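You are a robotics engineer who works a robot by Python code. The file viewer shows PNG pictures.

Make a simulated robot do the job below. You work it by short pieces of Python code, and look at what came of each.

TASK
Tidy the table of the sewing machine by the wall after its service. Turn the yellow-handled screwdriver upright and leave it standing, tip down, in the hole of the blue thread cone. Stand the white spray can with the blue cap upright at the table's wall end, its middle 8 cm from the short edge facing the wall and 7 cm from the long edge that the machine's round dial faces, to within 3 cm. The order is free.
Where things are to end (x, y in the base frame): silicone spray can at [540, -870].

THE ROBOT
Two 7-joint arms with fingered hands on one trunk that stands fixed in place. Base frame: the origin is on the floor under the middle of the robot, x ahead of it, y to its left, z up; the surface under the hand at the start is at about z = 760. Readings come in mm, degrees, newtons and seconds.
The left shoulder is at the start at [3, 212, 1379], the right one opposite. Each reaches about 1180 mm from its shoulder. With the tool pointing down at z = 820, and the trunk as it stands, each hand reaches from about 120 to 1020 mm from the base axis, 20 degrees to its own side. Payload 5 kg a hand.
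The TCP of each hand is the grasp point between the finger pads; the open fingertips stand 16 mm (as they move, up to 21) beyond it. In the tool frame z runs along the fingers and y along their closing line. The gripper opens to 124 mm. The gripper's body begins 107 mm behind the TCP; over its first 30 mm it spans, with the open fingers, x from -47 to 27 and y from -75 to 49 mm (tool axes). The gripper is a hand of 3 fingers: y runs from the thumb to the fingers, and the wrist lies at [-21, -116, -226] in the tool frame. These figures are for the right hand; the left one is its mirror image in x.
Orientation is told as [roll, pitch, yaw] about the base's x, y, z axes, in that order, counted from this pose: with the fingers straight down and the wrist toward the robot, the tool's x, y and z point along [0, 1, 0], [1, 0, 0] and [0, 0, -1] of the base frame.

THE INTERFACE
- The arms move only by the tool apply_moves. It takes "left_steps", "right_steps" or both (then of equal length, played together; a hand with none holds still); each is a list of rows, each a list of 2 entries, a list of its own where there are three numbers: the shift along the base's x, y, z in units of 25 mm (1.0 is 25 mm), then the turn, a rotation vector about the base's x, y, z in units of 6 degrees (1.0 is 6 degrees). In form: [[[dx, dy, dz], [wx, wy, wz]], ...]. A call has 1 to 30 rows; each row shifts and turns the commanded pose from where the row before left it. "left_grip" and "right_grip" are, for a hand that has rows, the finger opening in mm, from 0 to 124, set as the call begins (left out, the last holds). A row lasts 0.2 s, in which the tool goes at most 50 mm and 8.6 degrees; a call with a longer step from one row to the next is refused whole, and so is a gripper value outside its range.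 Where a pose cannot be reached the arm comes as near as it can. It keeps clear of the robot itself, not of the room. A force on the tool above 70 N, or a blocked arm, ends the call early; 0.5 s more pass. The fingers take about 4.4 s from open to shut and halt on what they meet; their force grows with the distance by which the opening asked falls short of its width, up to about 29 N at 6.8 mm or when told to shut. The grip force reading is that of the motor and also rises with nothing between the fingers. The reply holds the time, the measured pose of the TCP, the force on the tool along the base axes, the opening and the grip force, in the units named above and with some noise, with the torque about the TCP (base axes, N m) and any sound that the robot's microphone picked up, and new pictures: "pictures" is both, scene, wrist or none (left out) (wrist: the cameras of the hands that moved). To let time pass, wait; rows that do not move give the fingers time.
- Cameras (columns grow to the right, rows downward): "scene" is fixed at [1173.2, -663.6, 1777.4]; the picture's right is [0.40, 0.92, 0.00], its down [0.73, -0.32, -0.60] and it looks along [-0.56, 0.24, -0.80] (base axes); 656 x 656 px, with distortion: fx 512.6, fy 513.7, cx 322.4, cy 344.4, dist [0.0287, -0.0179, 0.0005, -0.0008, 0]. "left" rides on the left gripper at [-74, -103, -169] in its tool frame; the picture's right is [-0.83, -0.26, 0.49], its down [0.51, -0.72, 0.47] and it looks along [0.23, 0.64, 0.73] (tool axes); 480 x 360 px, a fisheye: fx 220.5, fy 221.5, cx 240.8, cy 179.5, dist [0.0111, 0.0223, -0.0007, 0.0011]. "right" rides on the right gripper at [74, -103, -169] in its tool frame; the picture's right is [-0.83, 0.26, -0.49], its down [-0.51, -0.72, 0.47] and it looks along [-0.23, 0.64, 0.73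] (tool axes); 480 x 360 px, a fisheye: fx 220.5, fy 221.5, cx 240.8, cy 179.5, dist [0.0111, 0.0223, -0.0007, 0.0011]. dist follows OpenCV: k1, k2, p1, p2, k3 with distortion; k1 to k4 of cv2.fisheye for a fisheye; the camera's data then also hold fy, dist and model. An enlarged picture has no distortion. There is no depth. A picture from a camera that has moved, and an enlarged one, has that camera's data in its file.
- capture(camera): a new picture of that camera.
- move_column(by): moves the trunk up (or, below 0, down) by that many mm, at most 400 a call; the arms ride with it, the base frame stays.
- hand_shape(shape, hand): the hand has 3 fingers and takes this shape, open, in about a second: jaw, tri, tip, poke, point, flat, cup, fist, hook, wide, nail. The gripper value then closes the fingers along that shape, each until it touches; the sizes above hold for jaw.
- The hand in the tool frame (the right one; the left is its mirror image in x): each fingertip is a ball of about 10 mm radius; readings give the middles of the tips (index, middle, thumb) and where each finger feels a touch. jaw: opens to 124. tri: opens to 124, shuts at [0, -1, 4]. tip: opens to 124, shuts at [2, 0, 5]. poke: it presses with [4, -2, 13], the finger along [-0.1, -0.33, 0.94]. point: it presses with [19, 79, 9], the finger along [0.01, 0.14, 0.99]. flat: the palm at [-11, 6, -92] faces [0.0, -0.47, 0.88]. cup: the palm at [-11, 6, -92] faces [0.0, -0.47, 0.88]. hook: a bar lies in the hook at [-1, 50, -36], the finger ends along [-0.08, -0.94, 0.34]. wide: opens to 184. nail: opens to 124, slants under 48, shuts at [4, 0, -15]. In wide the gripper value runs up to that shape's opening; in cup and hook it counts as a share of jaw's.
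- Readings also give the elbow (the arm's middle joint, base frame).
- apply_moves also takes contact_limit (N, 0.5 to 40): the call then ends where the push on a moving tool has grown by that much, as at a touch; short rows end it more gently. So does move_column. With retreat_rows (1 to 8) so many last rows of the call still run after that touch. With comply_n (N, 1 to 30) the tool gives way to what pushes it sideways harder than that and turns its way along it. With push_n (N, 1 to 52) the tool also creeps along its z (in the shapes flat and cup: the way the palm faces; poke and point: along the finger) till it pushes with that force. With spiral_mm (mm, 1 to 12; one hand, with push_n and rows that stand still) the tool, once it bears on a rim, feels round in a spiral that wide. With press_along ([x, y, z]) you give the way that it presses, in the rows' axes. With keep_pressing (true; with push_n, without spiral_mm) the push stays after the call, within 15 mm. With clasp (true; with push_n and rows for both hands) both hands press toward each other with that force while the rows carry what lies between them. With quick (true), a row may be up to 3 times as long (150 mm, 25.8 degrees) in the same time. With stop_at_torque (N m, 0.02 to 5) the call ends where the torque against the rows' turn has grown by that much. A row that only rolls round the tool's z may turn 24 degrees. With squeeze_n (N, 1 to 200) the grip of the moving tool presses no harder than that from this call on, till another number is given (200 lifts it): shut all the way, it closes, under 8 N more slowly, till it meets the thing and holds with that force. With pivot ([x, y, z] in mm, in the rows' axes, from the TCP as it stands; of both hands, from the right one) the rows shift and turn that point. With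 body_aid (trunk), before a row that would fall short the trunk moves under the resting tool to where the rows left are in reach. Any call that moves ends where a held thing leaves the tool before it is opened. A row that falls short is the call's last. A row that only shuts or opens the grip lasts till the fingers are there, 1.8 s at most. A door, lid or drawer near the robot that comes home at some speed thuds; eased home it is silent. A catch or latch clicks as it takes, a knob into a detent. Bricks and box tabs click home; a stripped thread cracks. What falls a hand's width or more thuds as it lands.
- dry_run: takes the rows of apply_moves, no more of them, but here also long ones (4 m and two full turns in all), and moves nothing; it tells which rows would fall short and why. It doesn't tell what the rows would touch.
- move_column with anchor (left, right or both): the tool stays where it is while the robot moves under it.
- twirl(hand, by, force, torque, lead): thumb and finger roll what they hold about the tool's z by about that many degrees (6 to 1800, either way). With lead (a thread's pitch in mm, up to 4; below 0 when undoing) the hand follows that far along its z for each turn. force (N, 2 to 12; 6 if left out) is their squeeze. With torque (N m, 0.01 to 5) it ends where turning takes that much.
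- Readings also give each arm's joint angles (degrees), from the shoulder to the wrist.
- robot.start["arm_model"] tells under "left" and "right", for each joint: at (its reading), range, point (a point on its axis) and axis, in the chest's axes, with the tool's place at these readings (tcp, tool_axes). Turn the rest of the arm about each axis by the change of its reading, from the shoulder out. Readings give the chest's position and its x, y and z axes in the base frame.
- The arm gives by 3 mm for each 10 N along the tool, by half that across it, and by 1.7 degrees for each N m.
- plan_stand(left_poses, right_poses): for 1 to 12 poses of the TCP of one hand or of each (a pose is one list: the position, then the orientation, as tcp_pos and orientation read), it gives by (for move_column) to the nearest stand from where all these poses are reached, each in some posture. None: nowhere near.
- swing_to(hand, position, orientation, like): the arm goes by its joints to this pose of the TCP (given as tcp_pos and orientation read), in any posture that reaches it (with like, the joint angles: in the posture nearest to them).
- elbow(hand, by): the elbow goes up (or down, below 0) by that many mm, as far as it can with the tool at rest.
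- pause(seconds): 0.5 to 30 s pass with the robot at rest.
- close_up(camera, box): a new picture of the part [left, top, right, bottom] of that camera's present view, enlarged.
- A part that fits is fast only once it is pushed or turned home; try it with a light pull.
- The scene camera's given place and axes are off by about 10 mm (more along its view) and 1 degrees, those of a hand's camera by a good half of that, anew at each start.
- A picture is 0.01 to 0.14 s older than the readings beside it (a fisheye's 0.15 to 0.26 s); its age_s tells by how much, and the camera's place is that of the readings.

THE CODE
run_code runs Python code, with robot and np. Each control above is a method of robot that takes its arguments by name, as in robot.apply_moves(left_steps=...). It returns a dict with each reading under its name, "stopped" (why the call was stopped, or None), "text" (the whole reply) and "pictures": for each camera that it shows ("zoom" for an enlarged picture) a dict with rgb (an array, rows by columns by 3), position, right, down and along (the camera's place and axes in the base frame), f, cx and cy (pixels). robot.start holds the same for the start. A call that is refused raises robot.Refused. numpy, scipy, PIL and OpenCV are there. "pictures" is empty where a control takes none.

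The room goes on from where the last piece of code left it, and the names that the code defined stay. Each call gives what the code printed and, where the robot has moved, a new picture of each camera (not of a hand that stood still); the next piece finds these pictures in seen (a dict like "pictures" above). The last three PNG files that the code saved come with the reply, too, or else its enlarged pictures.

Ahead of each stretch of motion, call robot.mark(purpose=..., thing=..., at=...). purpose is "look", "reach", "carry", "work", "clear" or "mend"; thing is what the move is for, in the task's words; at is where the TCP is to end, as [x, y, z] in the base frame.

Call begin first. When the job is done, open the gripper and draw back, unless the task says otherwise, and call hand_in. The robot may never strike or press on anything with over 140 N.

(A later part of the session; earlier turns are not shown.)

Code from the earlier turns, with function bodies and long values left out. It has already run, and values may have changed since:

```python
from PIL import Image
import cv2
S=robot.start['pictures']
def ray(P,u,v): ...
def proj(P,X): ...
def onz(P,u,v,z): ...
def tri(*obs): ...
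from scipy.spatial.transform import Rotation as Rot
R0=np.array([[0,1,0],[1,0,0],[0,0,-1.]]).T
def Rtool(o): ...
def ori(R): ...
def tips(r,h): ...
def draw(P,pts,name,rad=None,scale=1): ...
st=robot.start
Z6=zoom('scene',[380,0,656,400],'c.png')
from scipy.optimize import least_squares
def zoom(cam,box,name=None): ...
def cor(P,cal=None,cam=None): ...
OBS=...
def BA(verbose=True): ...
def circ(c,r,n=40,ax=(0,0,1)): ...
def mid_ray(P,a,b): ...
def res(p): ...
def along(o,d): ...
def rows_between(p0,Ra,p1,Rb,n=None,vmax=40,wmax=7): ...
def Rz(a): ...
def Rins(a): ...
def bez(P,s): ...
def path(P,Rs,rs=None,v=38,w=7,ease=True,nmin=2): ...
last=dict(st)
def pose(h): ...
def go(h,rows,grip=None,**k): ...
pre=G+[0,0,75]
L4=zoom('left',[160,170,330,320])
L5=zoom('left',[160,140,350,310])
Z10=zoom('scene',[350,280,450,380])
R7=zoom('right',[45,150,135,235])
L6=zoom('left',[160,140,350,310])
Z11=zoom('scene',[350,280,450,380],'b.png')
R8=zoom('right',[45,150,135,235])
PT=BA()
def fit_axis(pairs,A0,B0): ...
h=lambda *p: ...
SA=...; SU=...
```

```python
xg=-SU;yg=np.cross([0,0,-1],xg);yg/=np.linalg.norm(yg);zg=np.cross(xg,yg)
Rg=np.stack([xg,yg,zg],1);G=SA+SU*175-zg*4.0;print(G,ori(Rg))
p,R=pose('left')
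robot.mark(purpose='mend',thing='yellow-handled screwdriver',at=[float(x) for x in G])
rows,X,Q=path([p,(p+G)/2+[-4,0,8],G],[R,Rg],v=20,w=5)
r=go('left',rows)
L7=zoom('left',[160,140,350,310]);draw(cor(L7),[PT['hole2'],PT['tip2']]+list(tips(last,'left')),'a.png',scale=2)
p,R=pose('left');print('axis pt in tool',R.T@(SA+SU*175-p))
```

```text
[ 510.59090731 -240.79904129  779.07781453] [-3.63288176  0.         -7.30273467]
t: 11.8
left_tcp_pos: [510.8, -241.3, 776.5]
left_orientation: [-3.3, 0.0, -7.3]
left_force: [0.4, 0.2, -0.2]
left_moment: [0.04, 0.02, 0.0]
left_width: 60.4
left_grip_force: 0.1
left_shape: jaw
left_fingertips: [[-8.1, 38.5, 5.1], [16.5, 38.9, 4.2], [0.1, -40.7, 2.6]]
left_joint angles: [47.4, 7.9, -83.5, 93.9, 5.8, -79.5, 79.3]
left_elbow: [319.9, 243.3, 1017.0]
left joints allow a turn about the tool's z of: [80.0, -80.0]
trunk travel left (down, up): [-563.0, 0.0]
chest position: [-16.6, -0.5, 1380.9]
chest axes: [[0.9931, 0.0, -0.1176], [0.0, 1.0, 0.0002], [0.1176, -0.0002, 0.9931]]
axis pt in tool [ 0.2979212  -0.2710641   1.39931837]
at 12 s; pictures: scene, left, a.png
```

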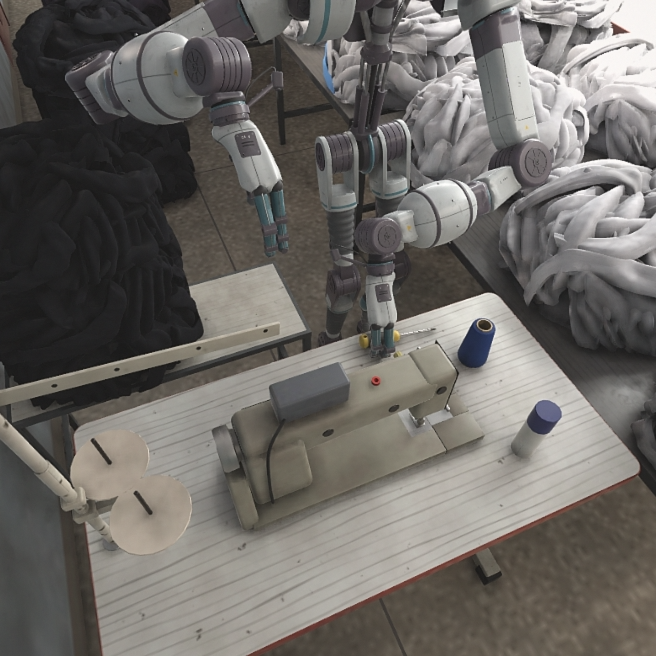

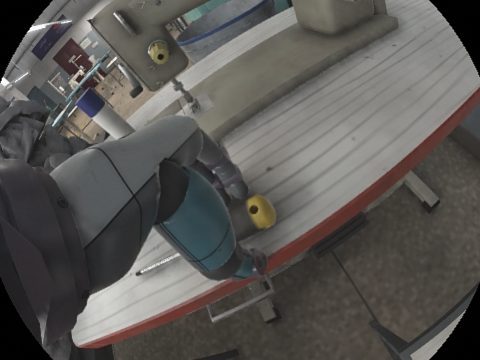

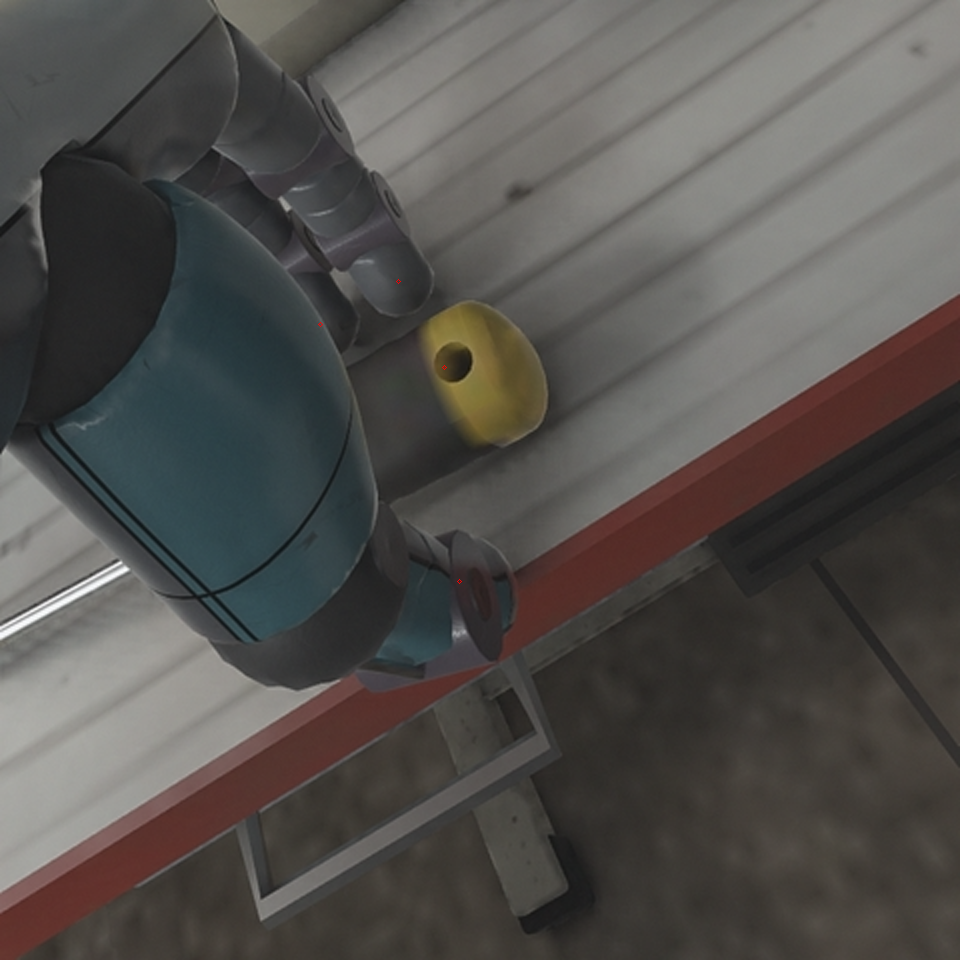

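```python
print(proj(cor(L7),PT['hole2'])*2)
r=go('left',[[[0,0,0],[0,0,0]]],grip=0,squeeze_n=22)
L8=zoom('left',[120,140,310,310]);draw(cor(L8),[PT['hole2'],PT['tip2']]+list(tips(last,'left')),'a.png',rad=2,scale=2)
```

```text
[[443.98774405 366.43524997]]
t: 14.1
left_tcp_pos: [510.9, -241.1, 776.4]
left_orientation: [-3.5, -0.1, -7.3]
left_force: [0.5, 0.7, 1.0]
left_mean force: [0.3, -0.04, 0.2]
left_moment: [0.02, 0.02, -0.03]
left_width: 29.6
left_grip_force: 15.3
left_shape: jaw
left_fingertips: [[-10.5, 19.7, 4.6], [16.0, 22.2, 3.8], [-1.0, -25.6, 2.4]]
left_touch: [[-6.8, 14.4, 4.1], [15.7, 15.5, 3.6], [-0.8, -18.2, 1.8]]
left_joint angles: [47.4, 8.0, -83.4, 93.9, 5.8, -79.4, 79.3]
left_elbow: [316.8, 242.5, 1017.1]
left joints allow a turn about the tool's z of: [80.0, -80.0]
trunk travel left (down, up): [-563.0, 0.0]
chest position: [-16.5, -0.3, 1380.8]
chest axes: [[0.9931, 0.0, -0.1177], [0.0, 1.0, 0.0], [0.1177, 0.0, 0.9931]]
at 14 s; pictures: scene, left, a.png
```

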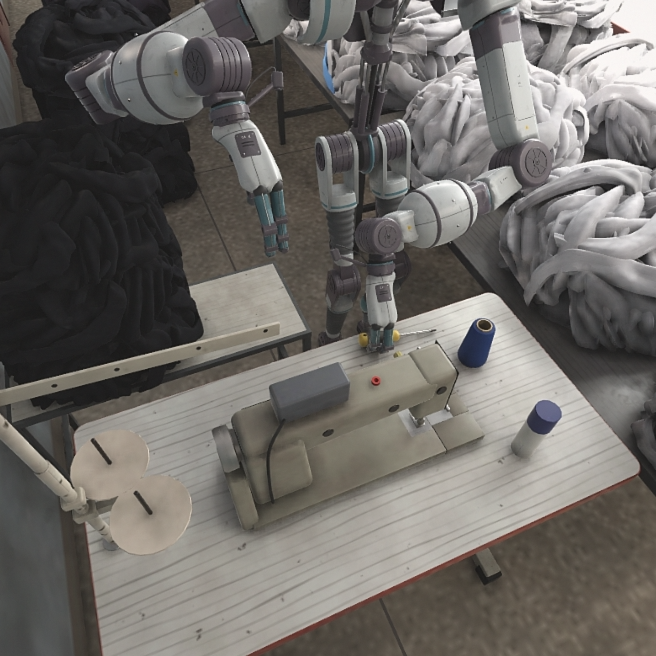

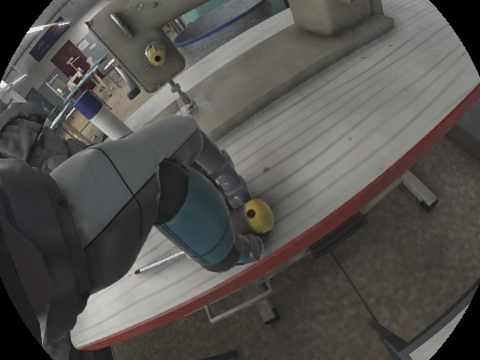

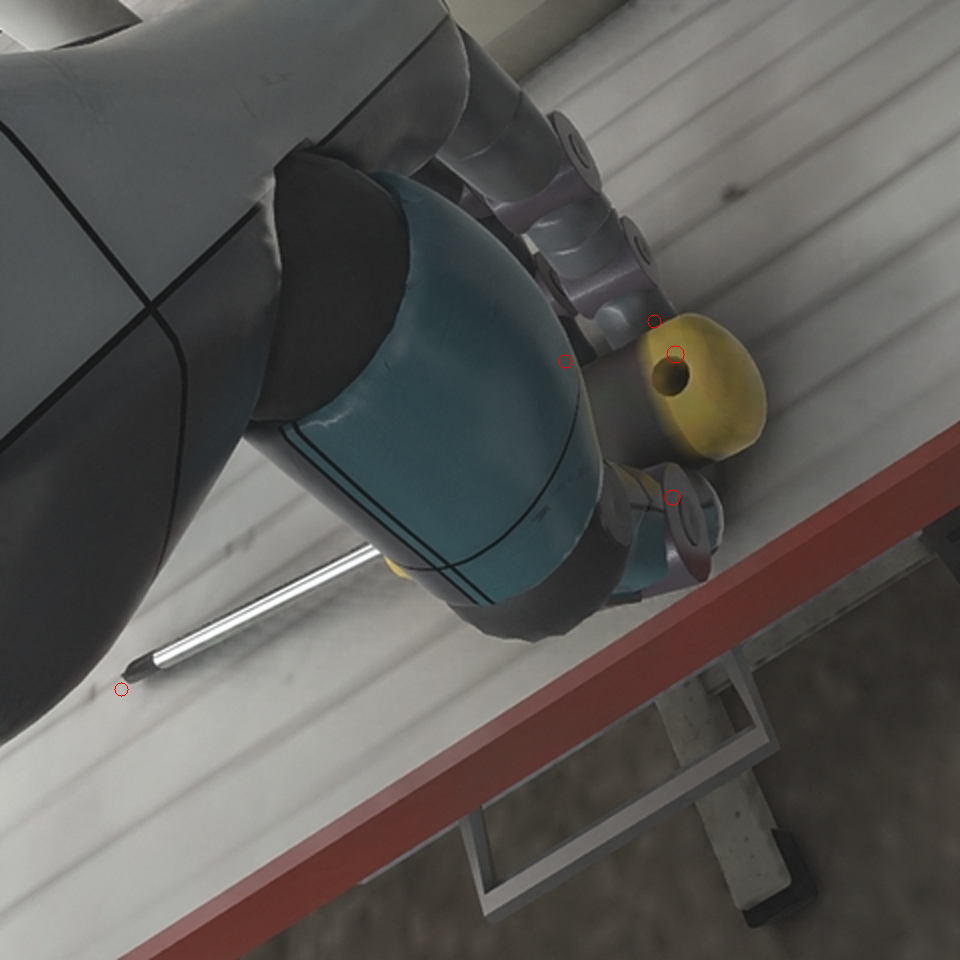

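```python
AM=robot.start['arm_model']
def FK(h,q,rd=None):
    rd=rd or last
    m=AM[h];Rm=np.eye(3);t=np.zeros(3);P=[];A=[]
    for i in range(7):
        pt=np.array(m['point'][i]);ax=np.array(m['axis'][i]);ax=ax/np.linalg.norm(ax)
        P.append(Rm@pt+t);A.append(Rm@ax)
        Ri=Rot.from_rotvec(ax*np.radians(q[i]-m['at'][i])).as_matrix()
        t=t+Rm@(pt-Ri@pt);Rm=Rm@Ri
    C=np.array(rd['chest axes']).T;c=np.array(rd['chest position'])
    return C@(Rm@np.array(m['tcp'])+t)+c,C@Rm@np.array(m['tool_axes']).T,np.array(P)@C.T+c,np.array(A)@C.T
def sim(h,X,Q,q=None):
    q=np.array(last[h+'_joint angles'] if q is None else q,float);out=[]
    for x,Rq in zip(X,Q):
        for it in range(8):
            p,R,P,A=FK(h,q)
            J=np.r_[np.cross(A,p-P).T/1000,A.T*.3]
            e=np.r_[(x-p)/1000,.3*Rot.from_matrix(Rq.as_matrix()@R.T).as_rotvec()]
            q=q+np.degrees(J.T@np.linalg.solve(J@J.T+1e-5*np.eye(6),e))*.7
        out.append((q.copy(),FK(h,q)[2]))
    return out
print(FK('left',last['left_joint angles'])[0],FK('left',last['left_joint angles'])[2][3])
# test on the first move
_,X,Q=path([np.array(st['left_tcp_pos']),[590,-120,1110],pre+[0,0,150],pre],[R0,Rtool([-3.3,0,5.6])])
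o=sim('left',X,Q,st['left_joint angles']);print(o[-1][0].round(),o[-1][1][3].round())
p,R=pose('left');C=PT['cone']
for a in (-60,-40,-25):
    hov=C+[0,0,205]
    rows,X,Q=path([p,p+[0,0,200],[540,-120,1110],hov],[R,R,Rins(a),Rins(a)],[0,.1,.9,1])
    o=sim('left',X,Q)
    _,X2,Q2=path([hov,hov-[0,0,158]],[Rins(a)]*2);o2=sim('left',X2,Q2,o[-1][0])
    print(a,o[-1][0].round(),o[-1][1][3].round(),o2[-1][0].round(),o2[-1][1][3].round(),o2[-1][1][5].round())
    if a==-40: print(np.array([x+q.apply([175,0,0]) for x,q in zip(X,Q)]).round())
for z in (700,750,800,850):
    c=onz(cor(Z6),346,217,z);o,d=ray(cor(Z6),310,343);o,d2=ray(cor(Z6),228,210);print(c.round(),np.linalg.norm(np.cross(c-o,d)).round(),np.linalg.norm(np.cross(c-o,d2)).round())
```

```text
[ 511.19542005 -241.44398914  776.49173341] [ 318.25379502  242.61281287 1017.80108957]
[ 43.  11. -72. 103.   3. -94.  79.] [ 296.  266. 1002.]
-60 [ 19.  25. -37. 118. -23. -30. 138.] [122. 398. 953.] [  7.  14. -27. 101. -38.  -8. 140.] [ 39. 310. 910.] [430. 103. 914.]
-40 [ 24.  23. -50. 118. -47. -58. 157.] [158. 377. 955.] [ 18.  22. -52. 102. -67. -49. 178.] [113. 362. 936.] [396.  21. 914.]
[[533. -68. 766.]
 [533. -68. 779.]
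 [534. -66. 807.]
 [530. -62. 831.]
 [523. -59. 844.]
 [518. -56. 855.]
 [515. -53. 864.]
 [513. -51. 873.]
 [513. -50. 880.]
 [515. -49. 887.]
 [520. -49. 893.]
 [526. -49. 898.]
 [535. -51. 902.]
 [546. -52. 906.]
 [559. -54. 910.]
 [575. -56. 913.]
 [593. -59. 916.]
 [613. -61. 918.]
 [633. -43. 919.]
 [643. -35. 918.]]
-25 [ 29.  19. -58. 115. -55. -79. 161.] [199. 339. 959.] [ 25.  19. -62.  98. -65. -73. 180.] [163. 335. 943.] [390. -44. 914.]
[-290.  605.  700.] 291.0 273.0
[-222.  546.  750.] 277.0 260.0
[-153.  487.  800.] 264.0 248.0
[-85. 428. 850.] 250.0 235.0
at 14 s; pictures: none, as the robot has not moved
```

```python
p,R=pose('left');hov=C+[0,0,208];RI=Rins(-45)
rows,X,Q=path([p,p+[0,0,220],[550,-120,1125],hov],[R,R,RI],[0,.1,1],v=36,w=6.5)
print(np.array([x+q.apply([175,0,0]) for x,q in zip(X,Q)]).round())
print(robot.dry_run(left_steps=rows)['text'])
robot.mark(purpose='carry',thing='yellow-handled screwdriver',at=[float(C[0]),float(C[1]),936.])
r=go('left',rows)
```

```text
[[533. -68. 766.]
 [533. -68. 778.]
 [534. -67. 805.]
 [532. -63. 835.]
 [527. -59. 852.]
 [523. -55. 868.]
 [521. -51. 881.]
 [520. -47. 893.]
 [522. -43. 903.]
 [525. -40. 911.]
 [530. -37. 918.]
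 [537. -35. 923.]
 [545. -33. 927.]
 [556. -32. 929.]
 [569. -32. 930.]
 [584. -32. 930.]
 [601. -32. 928.]
 [620. -33. 926.]
 [635. -34. 923.]
 [643. -35. 921.]]
every row is in reach
left fingertips at the last pose, as now bent (base frame): [[660.0, -24.0, 1105.0], [661.0, -23.0, 1081.0], [627.0, -56.0, 1098.0]]
t: 18.4
left_tcp_pos: [642.9, -36.1, 1095.7]
left_orientation: [-90.0, -0.3, 45.0]
left_force: [-0.2, 1.0, -0.5]
left_moment: [0.03, -0.02, -0.02]
left_width: 26.4
left_grip_force: 22.0
left_shape: jaw
left_fingertips: [[-8.2, 20.9, 4.5], [15.9, 22.5, 4.9], [0.6, -26.5, 2.8]]
left_touch: [[-4.9, 13.7, 3.9], [16.6, 15.1, 4.6], [0.2, -18.1, 2.0]]
left_joint angles: [20.7, 22.8, -44.6, 118.9, -43.2, -49.1, 152.2]
left_elbow: [134.6, 371.2, 947.0]
left joints allow a turn about the tool's z of: [290.0, -130.0]
trunk travel left (down, up): [-563.0, 0.0]
chest position: [-16.9, -0.2, 1381.1]
chest axes: [[0.9932, 0.0, -0.116], [0.0, 1.0, -0.0001], [0.116, 0.0001, 0.9932]]
at 18 s; pictures: scene, left
```

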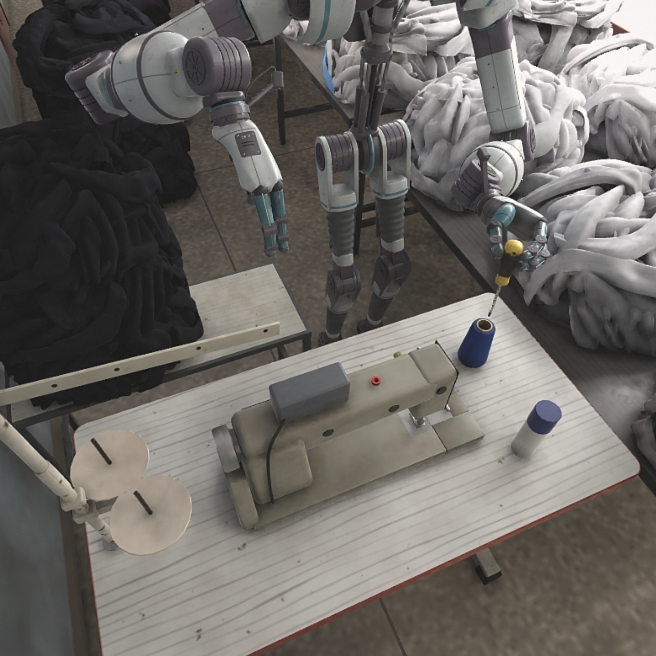

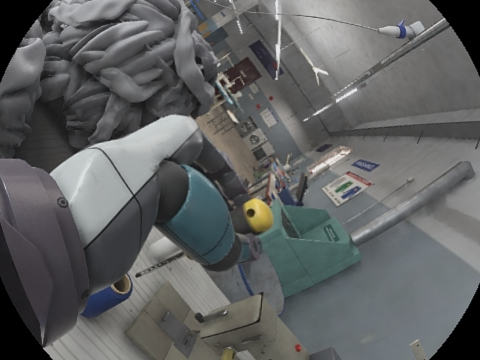

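```python
Z12=zoom('scene',[440,232,550,342],'a.png')
print(proj(cor(S['right']),[C,C+[0,0,240]]))
R9=zoom('right',[15,15,125,125]);draw(cor(R9),[],'b.png',scale=2)
L9=zoom('left',[95,215,205,325]);draw(cor(L9),[],'c.png',scale=2)
```

```text
[[ 67.10279571 107.17877464]
 [ 64.61597408  16.0228559 ]]
at 18 s; pictures: a.png, b.png, c.png
```

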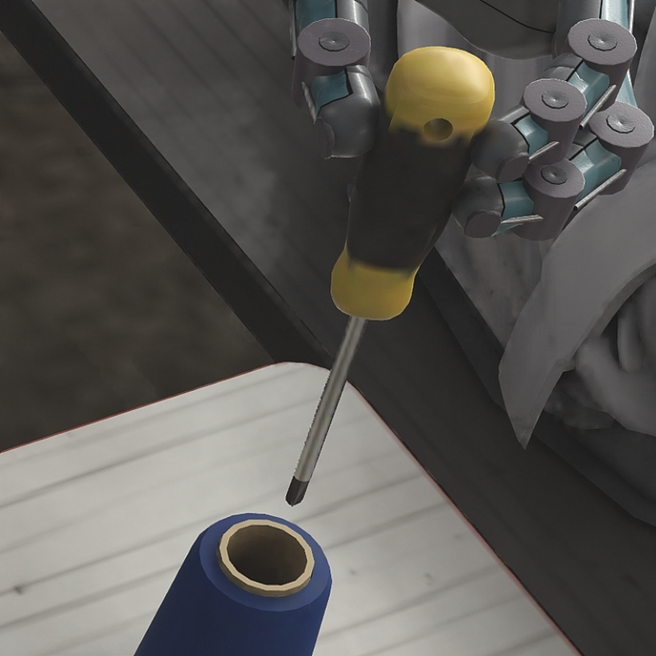

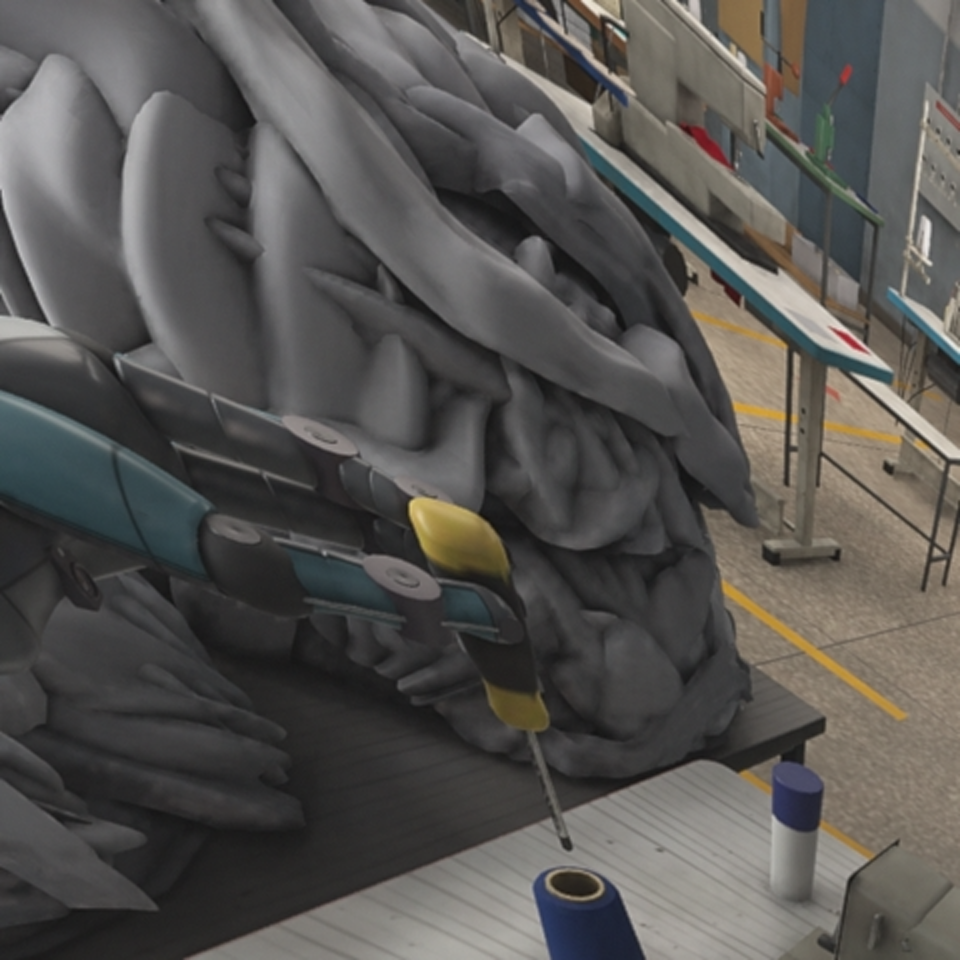

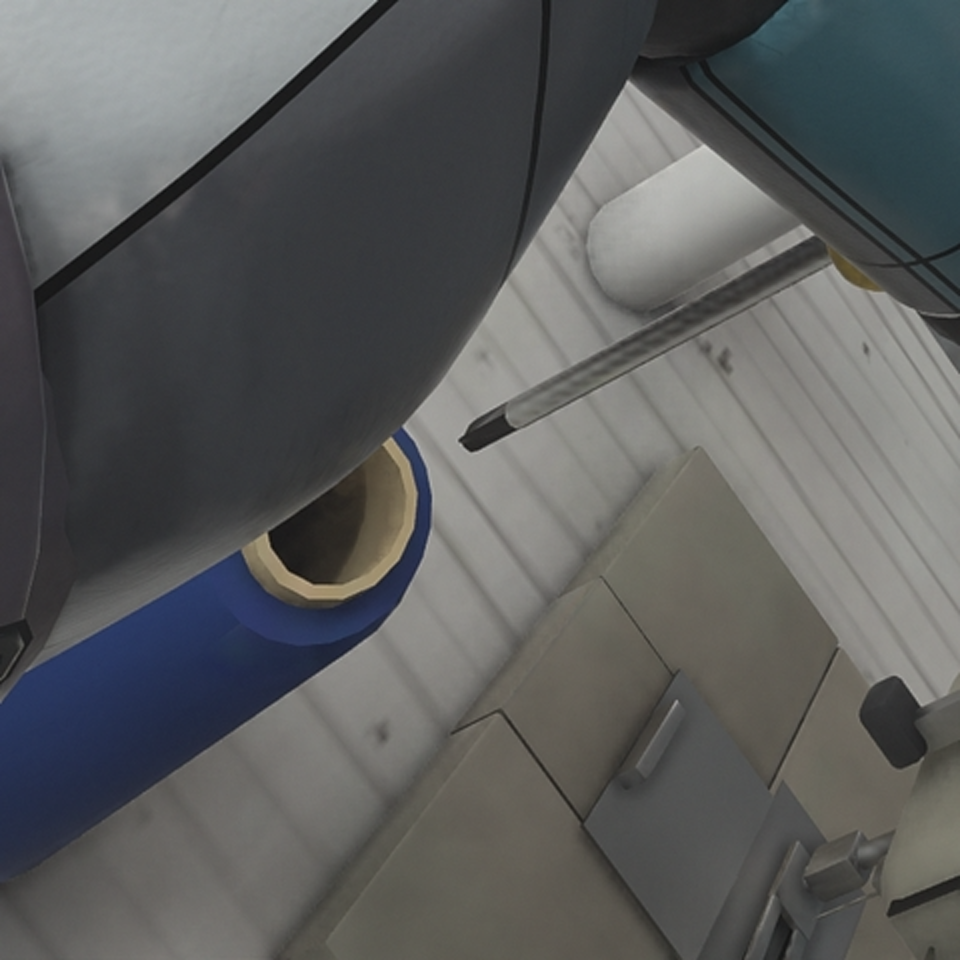

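```python
c_now=tri((cor(Z12),266.5,554),(cor(R9),*h(574.5,884)));print(c_now,C)
print('tip',tri((cor(Z12),293,505),(cor(R9),*h(569,850))),tri((cor(Z12),293,505),(cor(R9),*h(569,850)),(cor(L9),*h(461,443))))
tp=tri((cor(Z12),293,505),(cor(R9),*h(569,850)))[0]
A_,U_=fit_axis([(Z12,(293,505),(293,505)),(Z12,(294,479),(309,483)),(Z12,(349,319),(366,322)),(Z12,(331,285),(408,303)),(Z12,(356,185),(452,212)),(Z12,(388,78),(492,108)),
 (R9,h(569,850),h(569,850)),(R9,h(531,732),h(531,732)),(R9,h(491,706),h(549,718)),(R9,h(410,510),h(500,540))],tp,tp+[0,0,200])
print(A_,U_,np.degrees(U_[:2]))
draw(cor(L9),circ(C,15)+[tp],'c.png',scale=2)
```

```text
(array([642.6, -34.1, 887.3]), [0.1, 0.1]) [642.93508146 -34.68552545 887.82376015]
tip (array([646.2, -35. , 920.1]), [0.0, 0.0]) (array([645.9, -36.5, 921.2]), [1.3, 0.8, 1.4])
0.4 [646.4 -35.2 920.5] r 0.0 err 0.0
13.4 [646.  -35.4 933.5] r 2.7 err 0.0
94.9 [ 643.4  -36.5 1014.9] r 2.8 err -0.5
107.8 [ 643.   -36.6 1027.8] r 12.8 err 0.3
151.3 [ 641.6  -37.2 1071.3] r 15.7 err 0.3
196.0 [ 640.1  -37.8 1116. ] r 16.5 err -0.2
0.1 [646.4 -35.2 920.2] r 0.0 err -0.3
95.2 [ 643.4  -36.5 1015.3] r 0.0 err 1.1
107.7 [ 643.   -36.6 1027.7] r 12.5 err -0.5
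199.9 [ 640.   -37.8 1119.8] r 14.5 err -0.2
[646.42606995 -35.23026321 920.1       ] [-0.03204142 -0.01286397  0.99940376] [-1.83583824 -0.73705131]
at 18 s; pictures: c.png
```

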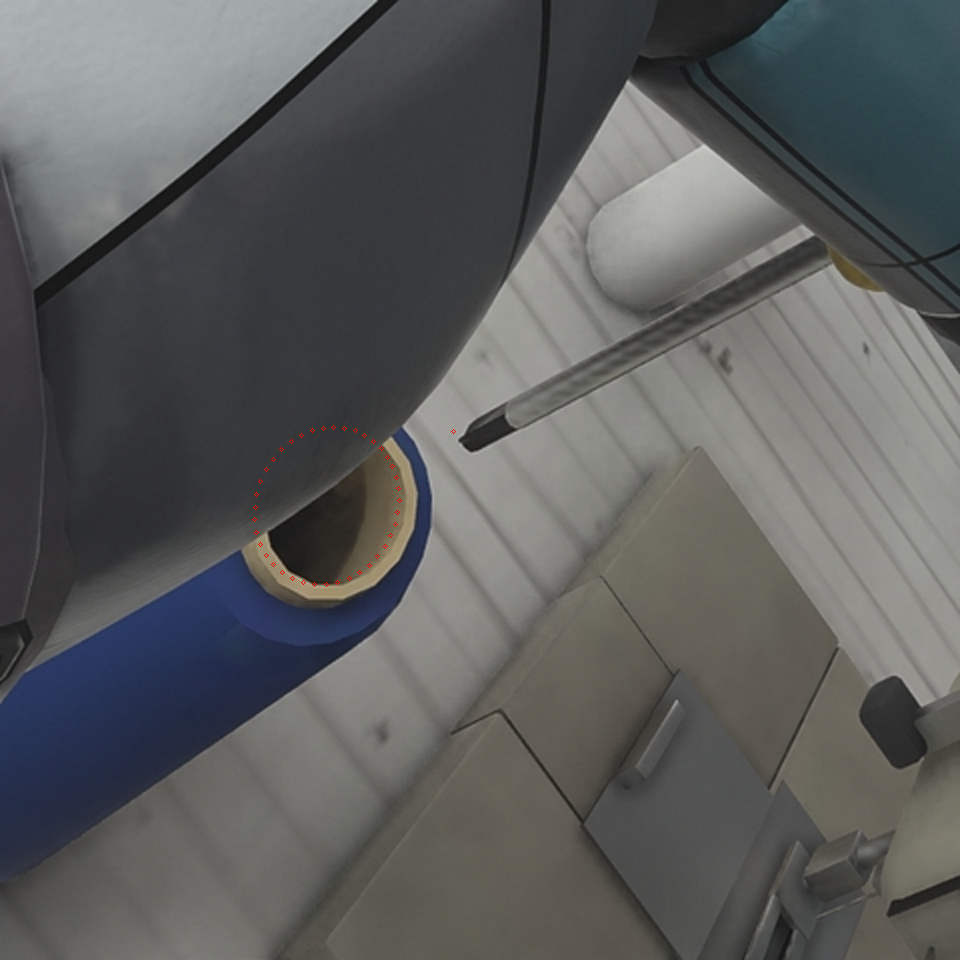

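```python
C=np.array([642.7,-34.3,887.6])
p,R=pose('left')
dR=Rot.from_rotvec(np.cross(U_,[0,0,1])).as_matrix()
tip_t=R.T@(A_-p);RI2=dR@R
tg=np.array([C[0],C[1],808])-RI2@tip_t;print(tip_t,tg,ori(RI2))
rows,X,Q=path([p,[tg[0],tg[1],p[2]-30],tg],[R,RI2,RI2],[0,.5,1],v=18)
print(robot.dry_run(left_steps=rows+[[[0,0,-2],[0,0,0]]])['text'])
r=go('left',rows)
Z13=zoom('scene',[440,265,545,370],'a.png')
R10=zoom('right',[35,65,105,135]);draw(cor(R10),[],'b.png',scale=2)
L10=zoom('left',[130,220,230,320]);draw(cor(L10),[],'c.png',scale=2)
```

```text
[175.61386789   2.1888269    1.8783112 ] [644.80127494 -32.91047351 983.61948488] [-89.22289767   1.51927946  45.00826955]
every row is in reach
left fingertips at the last pose, as now bent (base frame): [[663.0, -22.0, 942.0], [663.0, -20.0, 918.0], [628.0, -53.0, 935.0]]
t: 20.4
left_tcp_pos: [646.7, -35.0, 1011.9]
left_orientation: [-89.2, 2.1, 44.9]
left_force: [-0.2, -0.5, -0.7]
left_moment: [-0.02, -0.01, -0.03]
left_width: 26.4
left_grip_force: 22.4
left_shape: jaw
left_fingertips: [[-8.2, 20.9, 4.5], [15.9, 22.5, 4.9], [0.6, -26.5, 2.8]]
left_touch: [[-5.3, 14.3, 4.4], [15.8, 15.2, 5.5], [-0.4, -18.2, 2.5]]
left_joint angles: [10.3, 14.5, -35.0, 111.4, -48.8, -35.2, 150.7]
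left_elbow: [60.6, 311.8, 913.0]
left joints allow a turn about the tool's z of: [30.0, -140.0]
the left forearm leant on something, up to 28 N
trunk travel left (down, up): [-564.0, 0.0]
chest position: [-16.6, -0.4, 1381.0]
chest axes: [[0.9931, 0.0, -0.1169], [0.0, 1.0, 0.0001], [0.1169, -0.0001, 0.9931]]
stops so far: 1
stopped in row 8 (left hand): the arm was blocked; the commanded pose is now the measured one
at 20 s; pictures: scene, left, a.png, b.png, c.png
```

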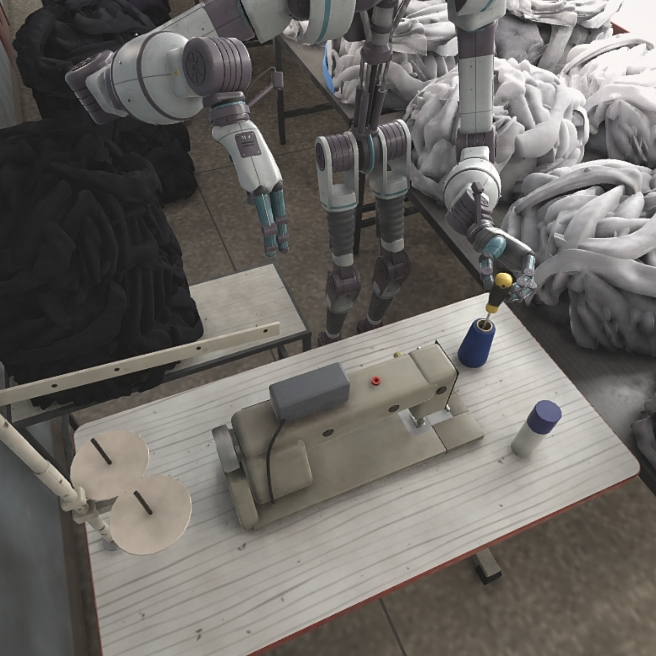

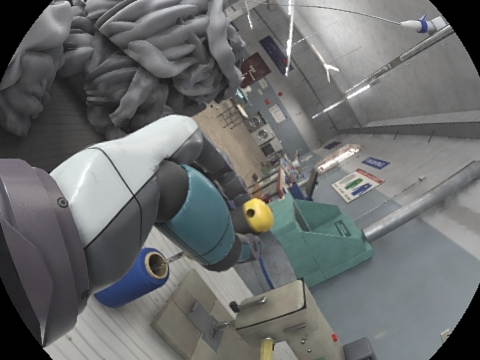

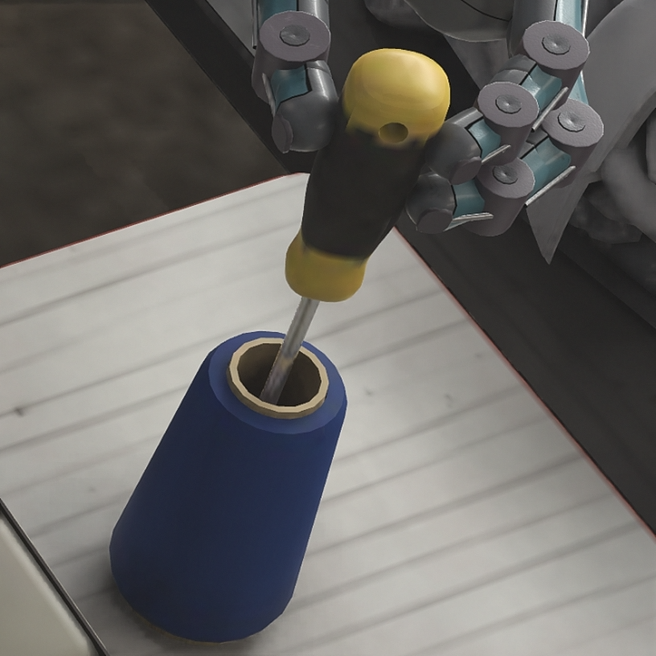

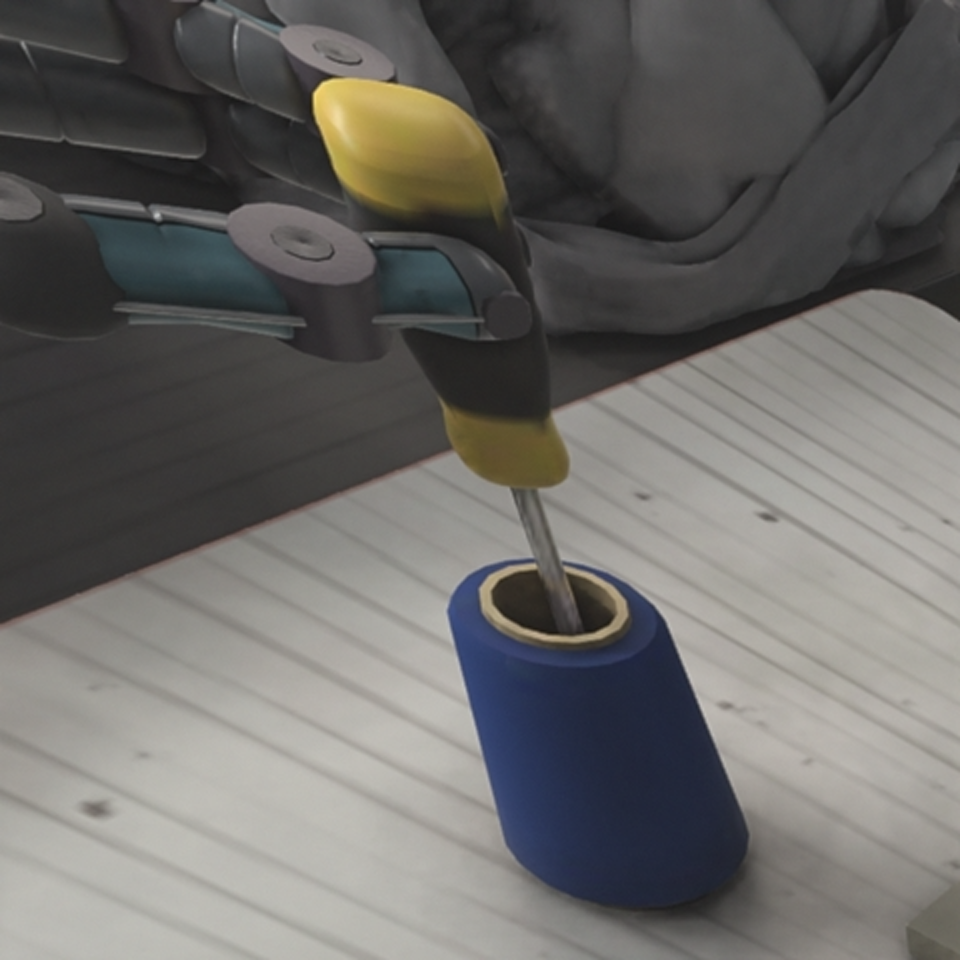

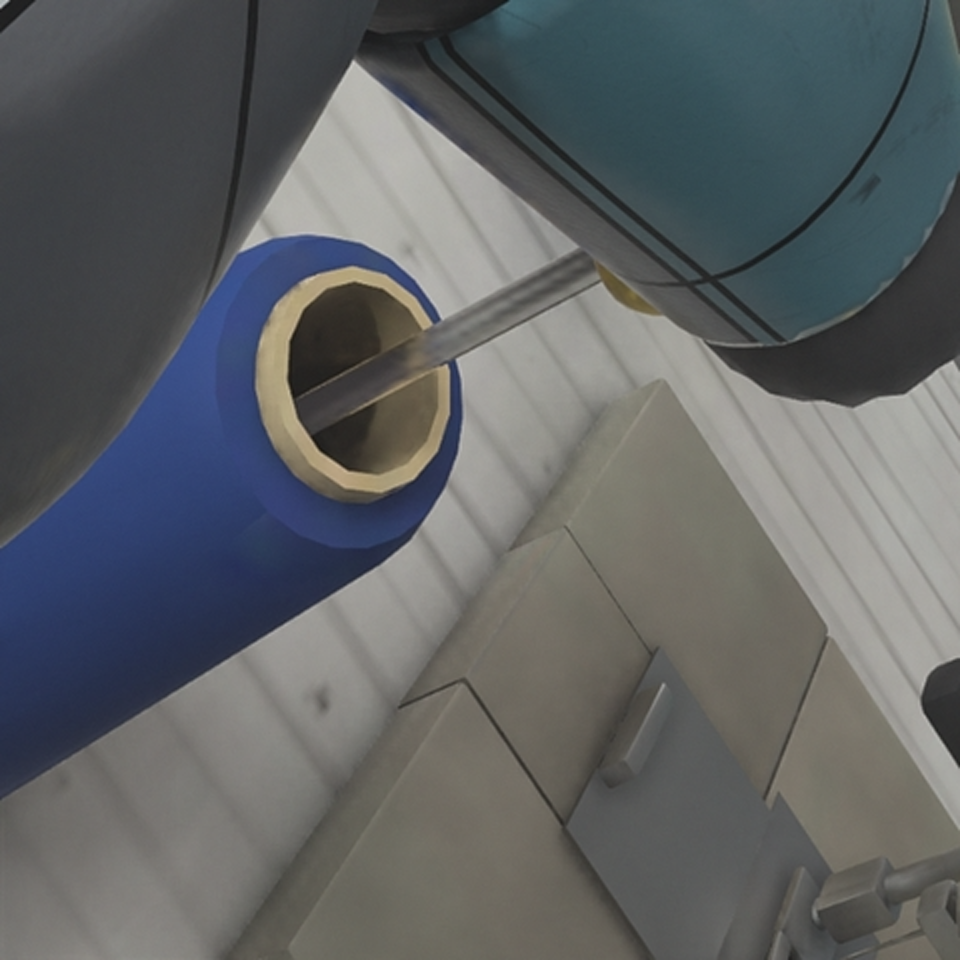

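```python
def IK7(h,x,Rq,q0,j,val):
    def res(q):
        p,R,P,A=FK(h,q);return np.r_[(p-x),300*Rot.from_matrix(Rq@R.T).as_rotvec(),(q[j]-val)*2]
    s=least_squares(res,q0);return s.x,s.cost
p,R=pose('left');q0=np.array(last['left_joint angles']);pile=np.array([-153,487,800])
for da in (0,10,20,30,40):
  for z in (1012,936):
    for j7 in (135,150,162):
        q,c=IK7('left',np.array([p[0],p[1],z]),Rz(da)@R,q0,6,j7);P=FK('left',q)[2]
        print(da,z,j7,q.round(),P[3].round(),np.linalg.norm(P[3]-pile).round(),round(c,2))
Z14=zoom('scene',[390,40,610,260],'a.png')
```

```text
0 1012 135 [  5.   5. -26. 111. -42. -27. 135.] [ 20. 240. 900.] 318.0 0.0
0 1012 150 [ 10.  14. -35. 111. -49. -35. 150.] [ 61. 308. 912.] 301.0 0.0
0 1012 162 [ 18.  23. -45. 111. -51. -44. 162.] [113. 371. 940.] 322.0 0.0
0 936 135 [  0.  -3. -18. 103. -49. -13. 135.] [-17. 176. 901.] 354.0 0.0
0 936 150 [  2.   3. -24. 103. -59. -18. 150.] [  1. 222. 899.] 322.0 0.0
0 936 162 [  7.  11. -32. 103. -63. -27. 162.] [ 32. 282. 905.] 296.0 0.0
10 1012 135 [ -0.  -8. -20. 110. -57. -26. 135.] [-19. 128. 907.] 397.0 0.0
10 1012 150 [  6.   4. -31. 110. -60. -39. 150.] [ 29. 229. 900.] 331.0 0.0
10 1012 162 [ 16.  17. -45. 110. -58. -53. 162.] [103. 324. 923.] 328.0 0.0
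10 936 135 [ -4. -22.  -7. 102. -66.  -6. 135.] [-47.  30. 937.] 489.0 0.0
10 936 150 [ -3. -15. -13. 102. -76. -13. 150.] [-40.  81. 919.] 437.0 0.0
10 936 162 [  2.  -0. -26. 102. -74. -29. 162.] [ -2. 194. 899.] 344.0 0.0
20 1012 135 [ -6. -35.  -6. 108. -80.  -9. 135.] [-49. -67. 991.] 595.0 0.0
20 1012 150 [  0. -11. -24. 108. -76. -35. 150.] [-15. 106. 911.] 421.0 0.0
20 1012 162 [ 15.  10. -44. 108. -66. -61. 162.] [ 94. 271. 911.] 347.0 0.0
20 936 135 [ -0. -55.  23. 101. -90.  19. 132.] [   2. -171. 1089.] 735.0 99.89
20 936 150 [ -5. -27.  -7. 102. -90. -13. 153.] [-49. -13. 958.] 534.0 148.83
20 936 162 [ -2. -15. -18. 100. -90. -28. 164.] [-33.  80. 919.] 441.0 16.3
30 1012 135 [ -6. -38.  -8. 108. -90. -18. 141.] [ -46.  -87. 1006.] 619.0 438.76
30 1012 150 [ -1. -21. -20. 105. -90. -38. 154.] [-25.  26. 937.] 498.0 66.07
30 1012 162 [ 13.   2. -42. 104. -75. -67. 162.] [ 79. 204. 905.] 381.0 0.0
30 936 135 [ 22. -69.  57. 100. -90.  32. 120.] [  75. -226. 1194.] 845.0 1071.26
30 936 150 [  0. -15. -22.  99. -90. -42. 162.] [-17.  73. 920.] 452.0 512.84
30 936 162 [  3. -10. -27.  97. -90. -48. 167.] [  2. 110. 910.] 422.0 99.36
40 1012 135 [  3. -19. -26. 103. -90. -55. 153.] [  7.  42. 930.] 491.0 1047.78
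40 1012 150 [  6. -15. -30. 100. -90. -60. 159.] [ 26.  74. 920.] 466.0 230.49
40 1012 162 [  7. -12. -32.  99. -90. -64. 163.] [ 38.  93. 915.] 453.0 1.37
40 936 135 [  4. -15. -27.  96. -90. -58. 161.] [ 12.  75. 919.] 459.0 2036.75
40 936 150 [  6. -11. -31.  94. -90. -62. 166.] [ 30. 101. 913.] 442.0 771.21
40 936 162 [  8.  -9. -34.  92. -90. -65. 170.] [ 42. 116. 910.] 433.0 186.99
at 20 s; pictures: a.png
```

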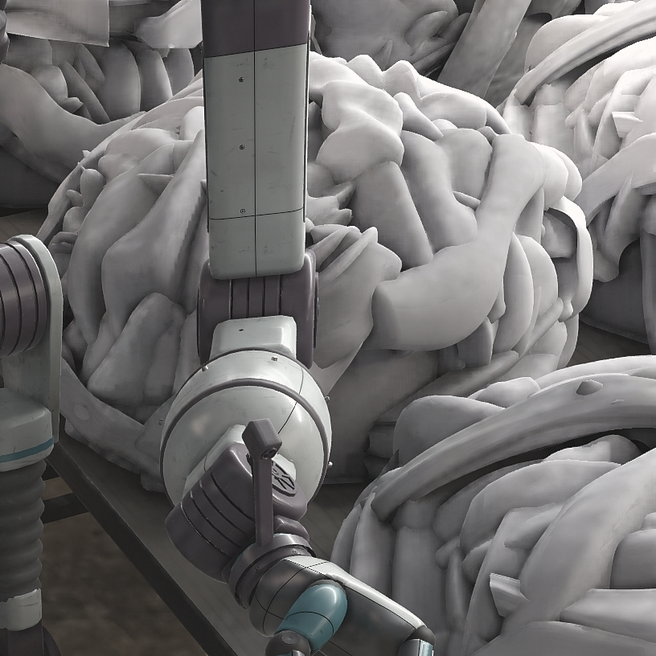

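```python
def IKe(h,x,Rq,q0,ez):
    def res(q):
        p,R,P,A=FK(h,q);return np.r_[(p-x),300*Rot.from_matrix(Rq@R.T).as_rotvec(),(P[3][2]-ez)]
    s=least_squares(res,q0);return s.x,s.cost
for da in (0,-10,-20,-30):
  for z in (1012,936):
    for ez in (950,990,1040):
        q,c=IKe('left',np.array([p[0],p[1],z]),Rz(da)@R,[18,23,-45,111,-51,-44,162],ez);P=FK('left',q)[2]
        print(da,z,q.round(),P[3].round(),P[5].round(),round(c,2))
def cap(cam):
    P=robot.capture(camera=cam)['pictures'][cam];P['cam']=cam;return P
def view(P,target,f=500,n=800,name=None):
    P=cor(P);o=P['position'];a=np.array(target,float)-o;a/=np.linalg.norm(a)
    r=np.cross(a,[0,0,1]);r/=np.linalg.norm(r);d=np.cross(a,r)
    u,v=np.meshgrid(np.arange(n),np.arange(n));D=a+((u-n/2)/f)[...,None]*r+((v-n/2)/f)[...,None]*d
    m=proj(P,o+D.reshape(-1,3)*500).reshape(n,n,2).astype(np.float32)
    m[(D@P['along'])<0.02]=-10
    im=cv2.remap(np.ascontiguousarray(P['rgb']),m[...,0],m[...,1],cv2.INTER_CUBIC)
    if name: Image.fromarray(im).save(name)
    return dict(rgb=im,position=o,right=r,down=d,along=a,f=f,cx=n/2,cy=n/2)
VR=view(cap('right'),[550,450,950],name='a.png');VL=view(cap('left'),[800,450,900],f=350,name='b.png');VS=view(cap('scene'),[350,450,900],f=1100,name='c.png')
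```

```text
0 1012 [ 20.  25. -49. 111. -51. -47. 165.] [129. 386. 950.] [405.  43. 998.] 0.0
0 1012 [ 29.  30. -61. 111. -50. -55. 174.] [184. 427. 990.] [405.  43. 998.] 0.0
0 1012 [ 41.  34. -75. 111. -47. -63. 182.] [ 242.  453. 1040.] [405.  43. 998.] 0.0
0 936 [ 20.  25. -53. 103. -61. -45. 178.] [128. 387. 950.] [405.  43. 922.] 0.0
0 936 [ 30.  30. -67. 103. -58. -55. 186.] [188. 423. 990.] [405.  43. 922.] 0.0
0 936 [ 43.  33. -83. 103. -53. -64. 194.] [ 253.  442. 1040.] [405.  43. 922.] 0.0
-10 1012 [ 18.  26. -43. 111. -42. -32. 158.] [113. 397. 950.] [422.  84. 998.] 0.0
-10 1012 [ 26.  32. -54. 111. -46. -39. 171.] [163. 443. 990.] [422.  84. 998.] 0.0
-10 1012 [ 37.  37. -69. 111. -48. -47. 182.] [ 218.  475. 1040.] [422.  83. 998.] 0.0
-10 936 [ 18.  26. -47. 102. -59. -29. 177.] [111. 398. 950.] [422.  83. 922.] 0.0
-10 936 [ 27.  32. -61. 102. -60. -39. 187.] [167. 440. 990.] [422.  83. 922.] 0.0
-10 936 [ 39.  36. -77. 102. -57. -49. 195.] [ 230.  465. 1040.] [422.  83. 922.] 0.0
-20 1012 [ 16.  26. -37. 109. -21. -18. 138.] [106. 401. 950.] [446. 121. 998.] 0.0
-20 1012 [ 24.  33. -48. 109. -39. -24. 165.] [151. 451. 990.] [446. 121. 998.] 0.0
-20 1012 [ 35.  39. -63. 109. -47. -31. 182.] [ 201.  487. 1040.] [446. 121. 998.] 0.0
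-20 936 [ 16.  26. -41. 101. -53. -14. 171.] [104. 401. 950.] [446. 121. 922.] 0.0
-20 936 [ 25.  33. -55. 101. -63. -23. 189.] [155. 448. 990.] [446. 121. 922.] 0.0
-20 936 [ 37.  38. -71. 101. -64. -33. 200.] [ 213.  479. 1040.] [446. 121. 922.] 0.0
-30 1012 [ 17.  25. -32. 106.  37. -12.  81.] [110. 398. 950.] [476. 153. 998.] 0.0
-30 1012 [ 24.  33. -43. 106. -10. -10. 137.] [149. 452. 990.] [476. 153. 998.] 0.0
-30 1012 [ 33.  40. -57. 106. -47. -15. 182.] [ 194.  492. 1040.] [476. 153. 998.] 0.0
-30 936 [ 17.  26. -36.  98.  70.  -3.  48.] [109. 399. 950.] [476. 153. 922.] 0.0
-30 936 [ 25.  33. -50.  98. -79.  -8. 205.] [153. 449. 990.] [476. 153. 922.] 0.0
-30 936 [ 36.  39. -66.  98. -79. -19. 215.] [ 206.  484. 1040.] [476. 153. 922.] 0.0
at 20 s; pictures: a.png, b.png, c.png
```

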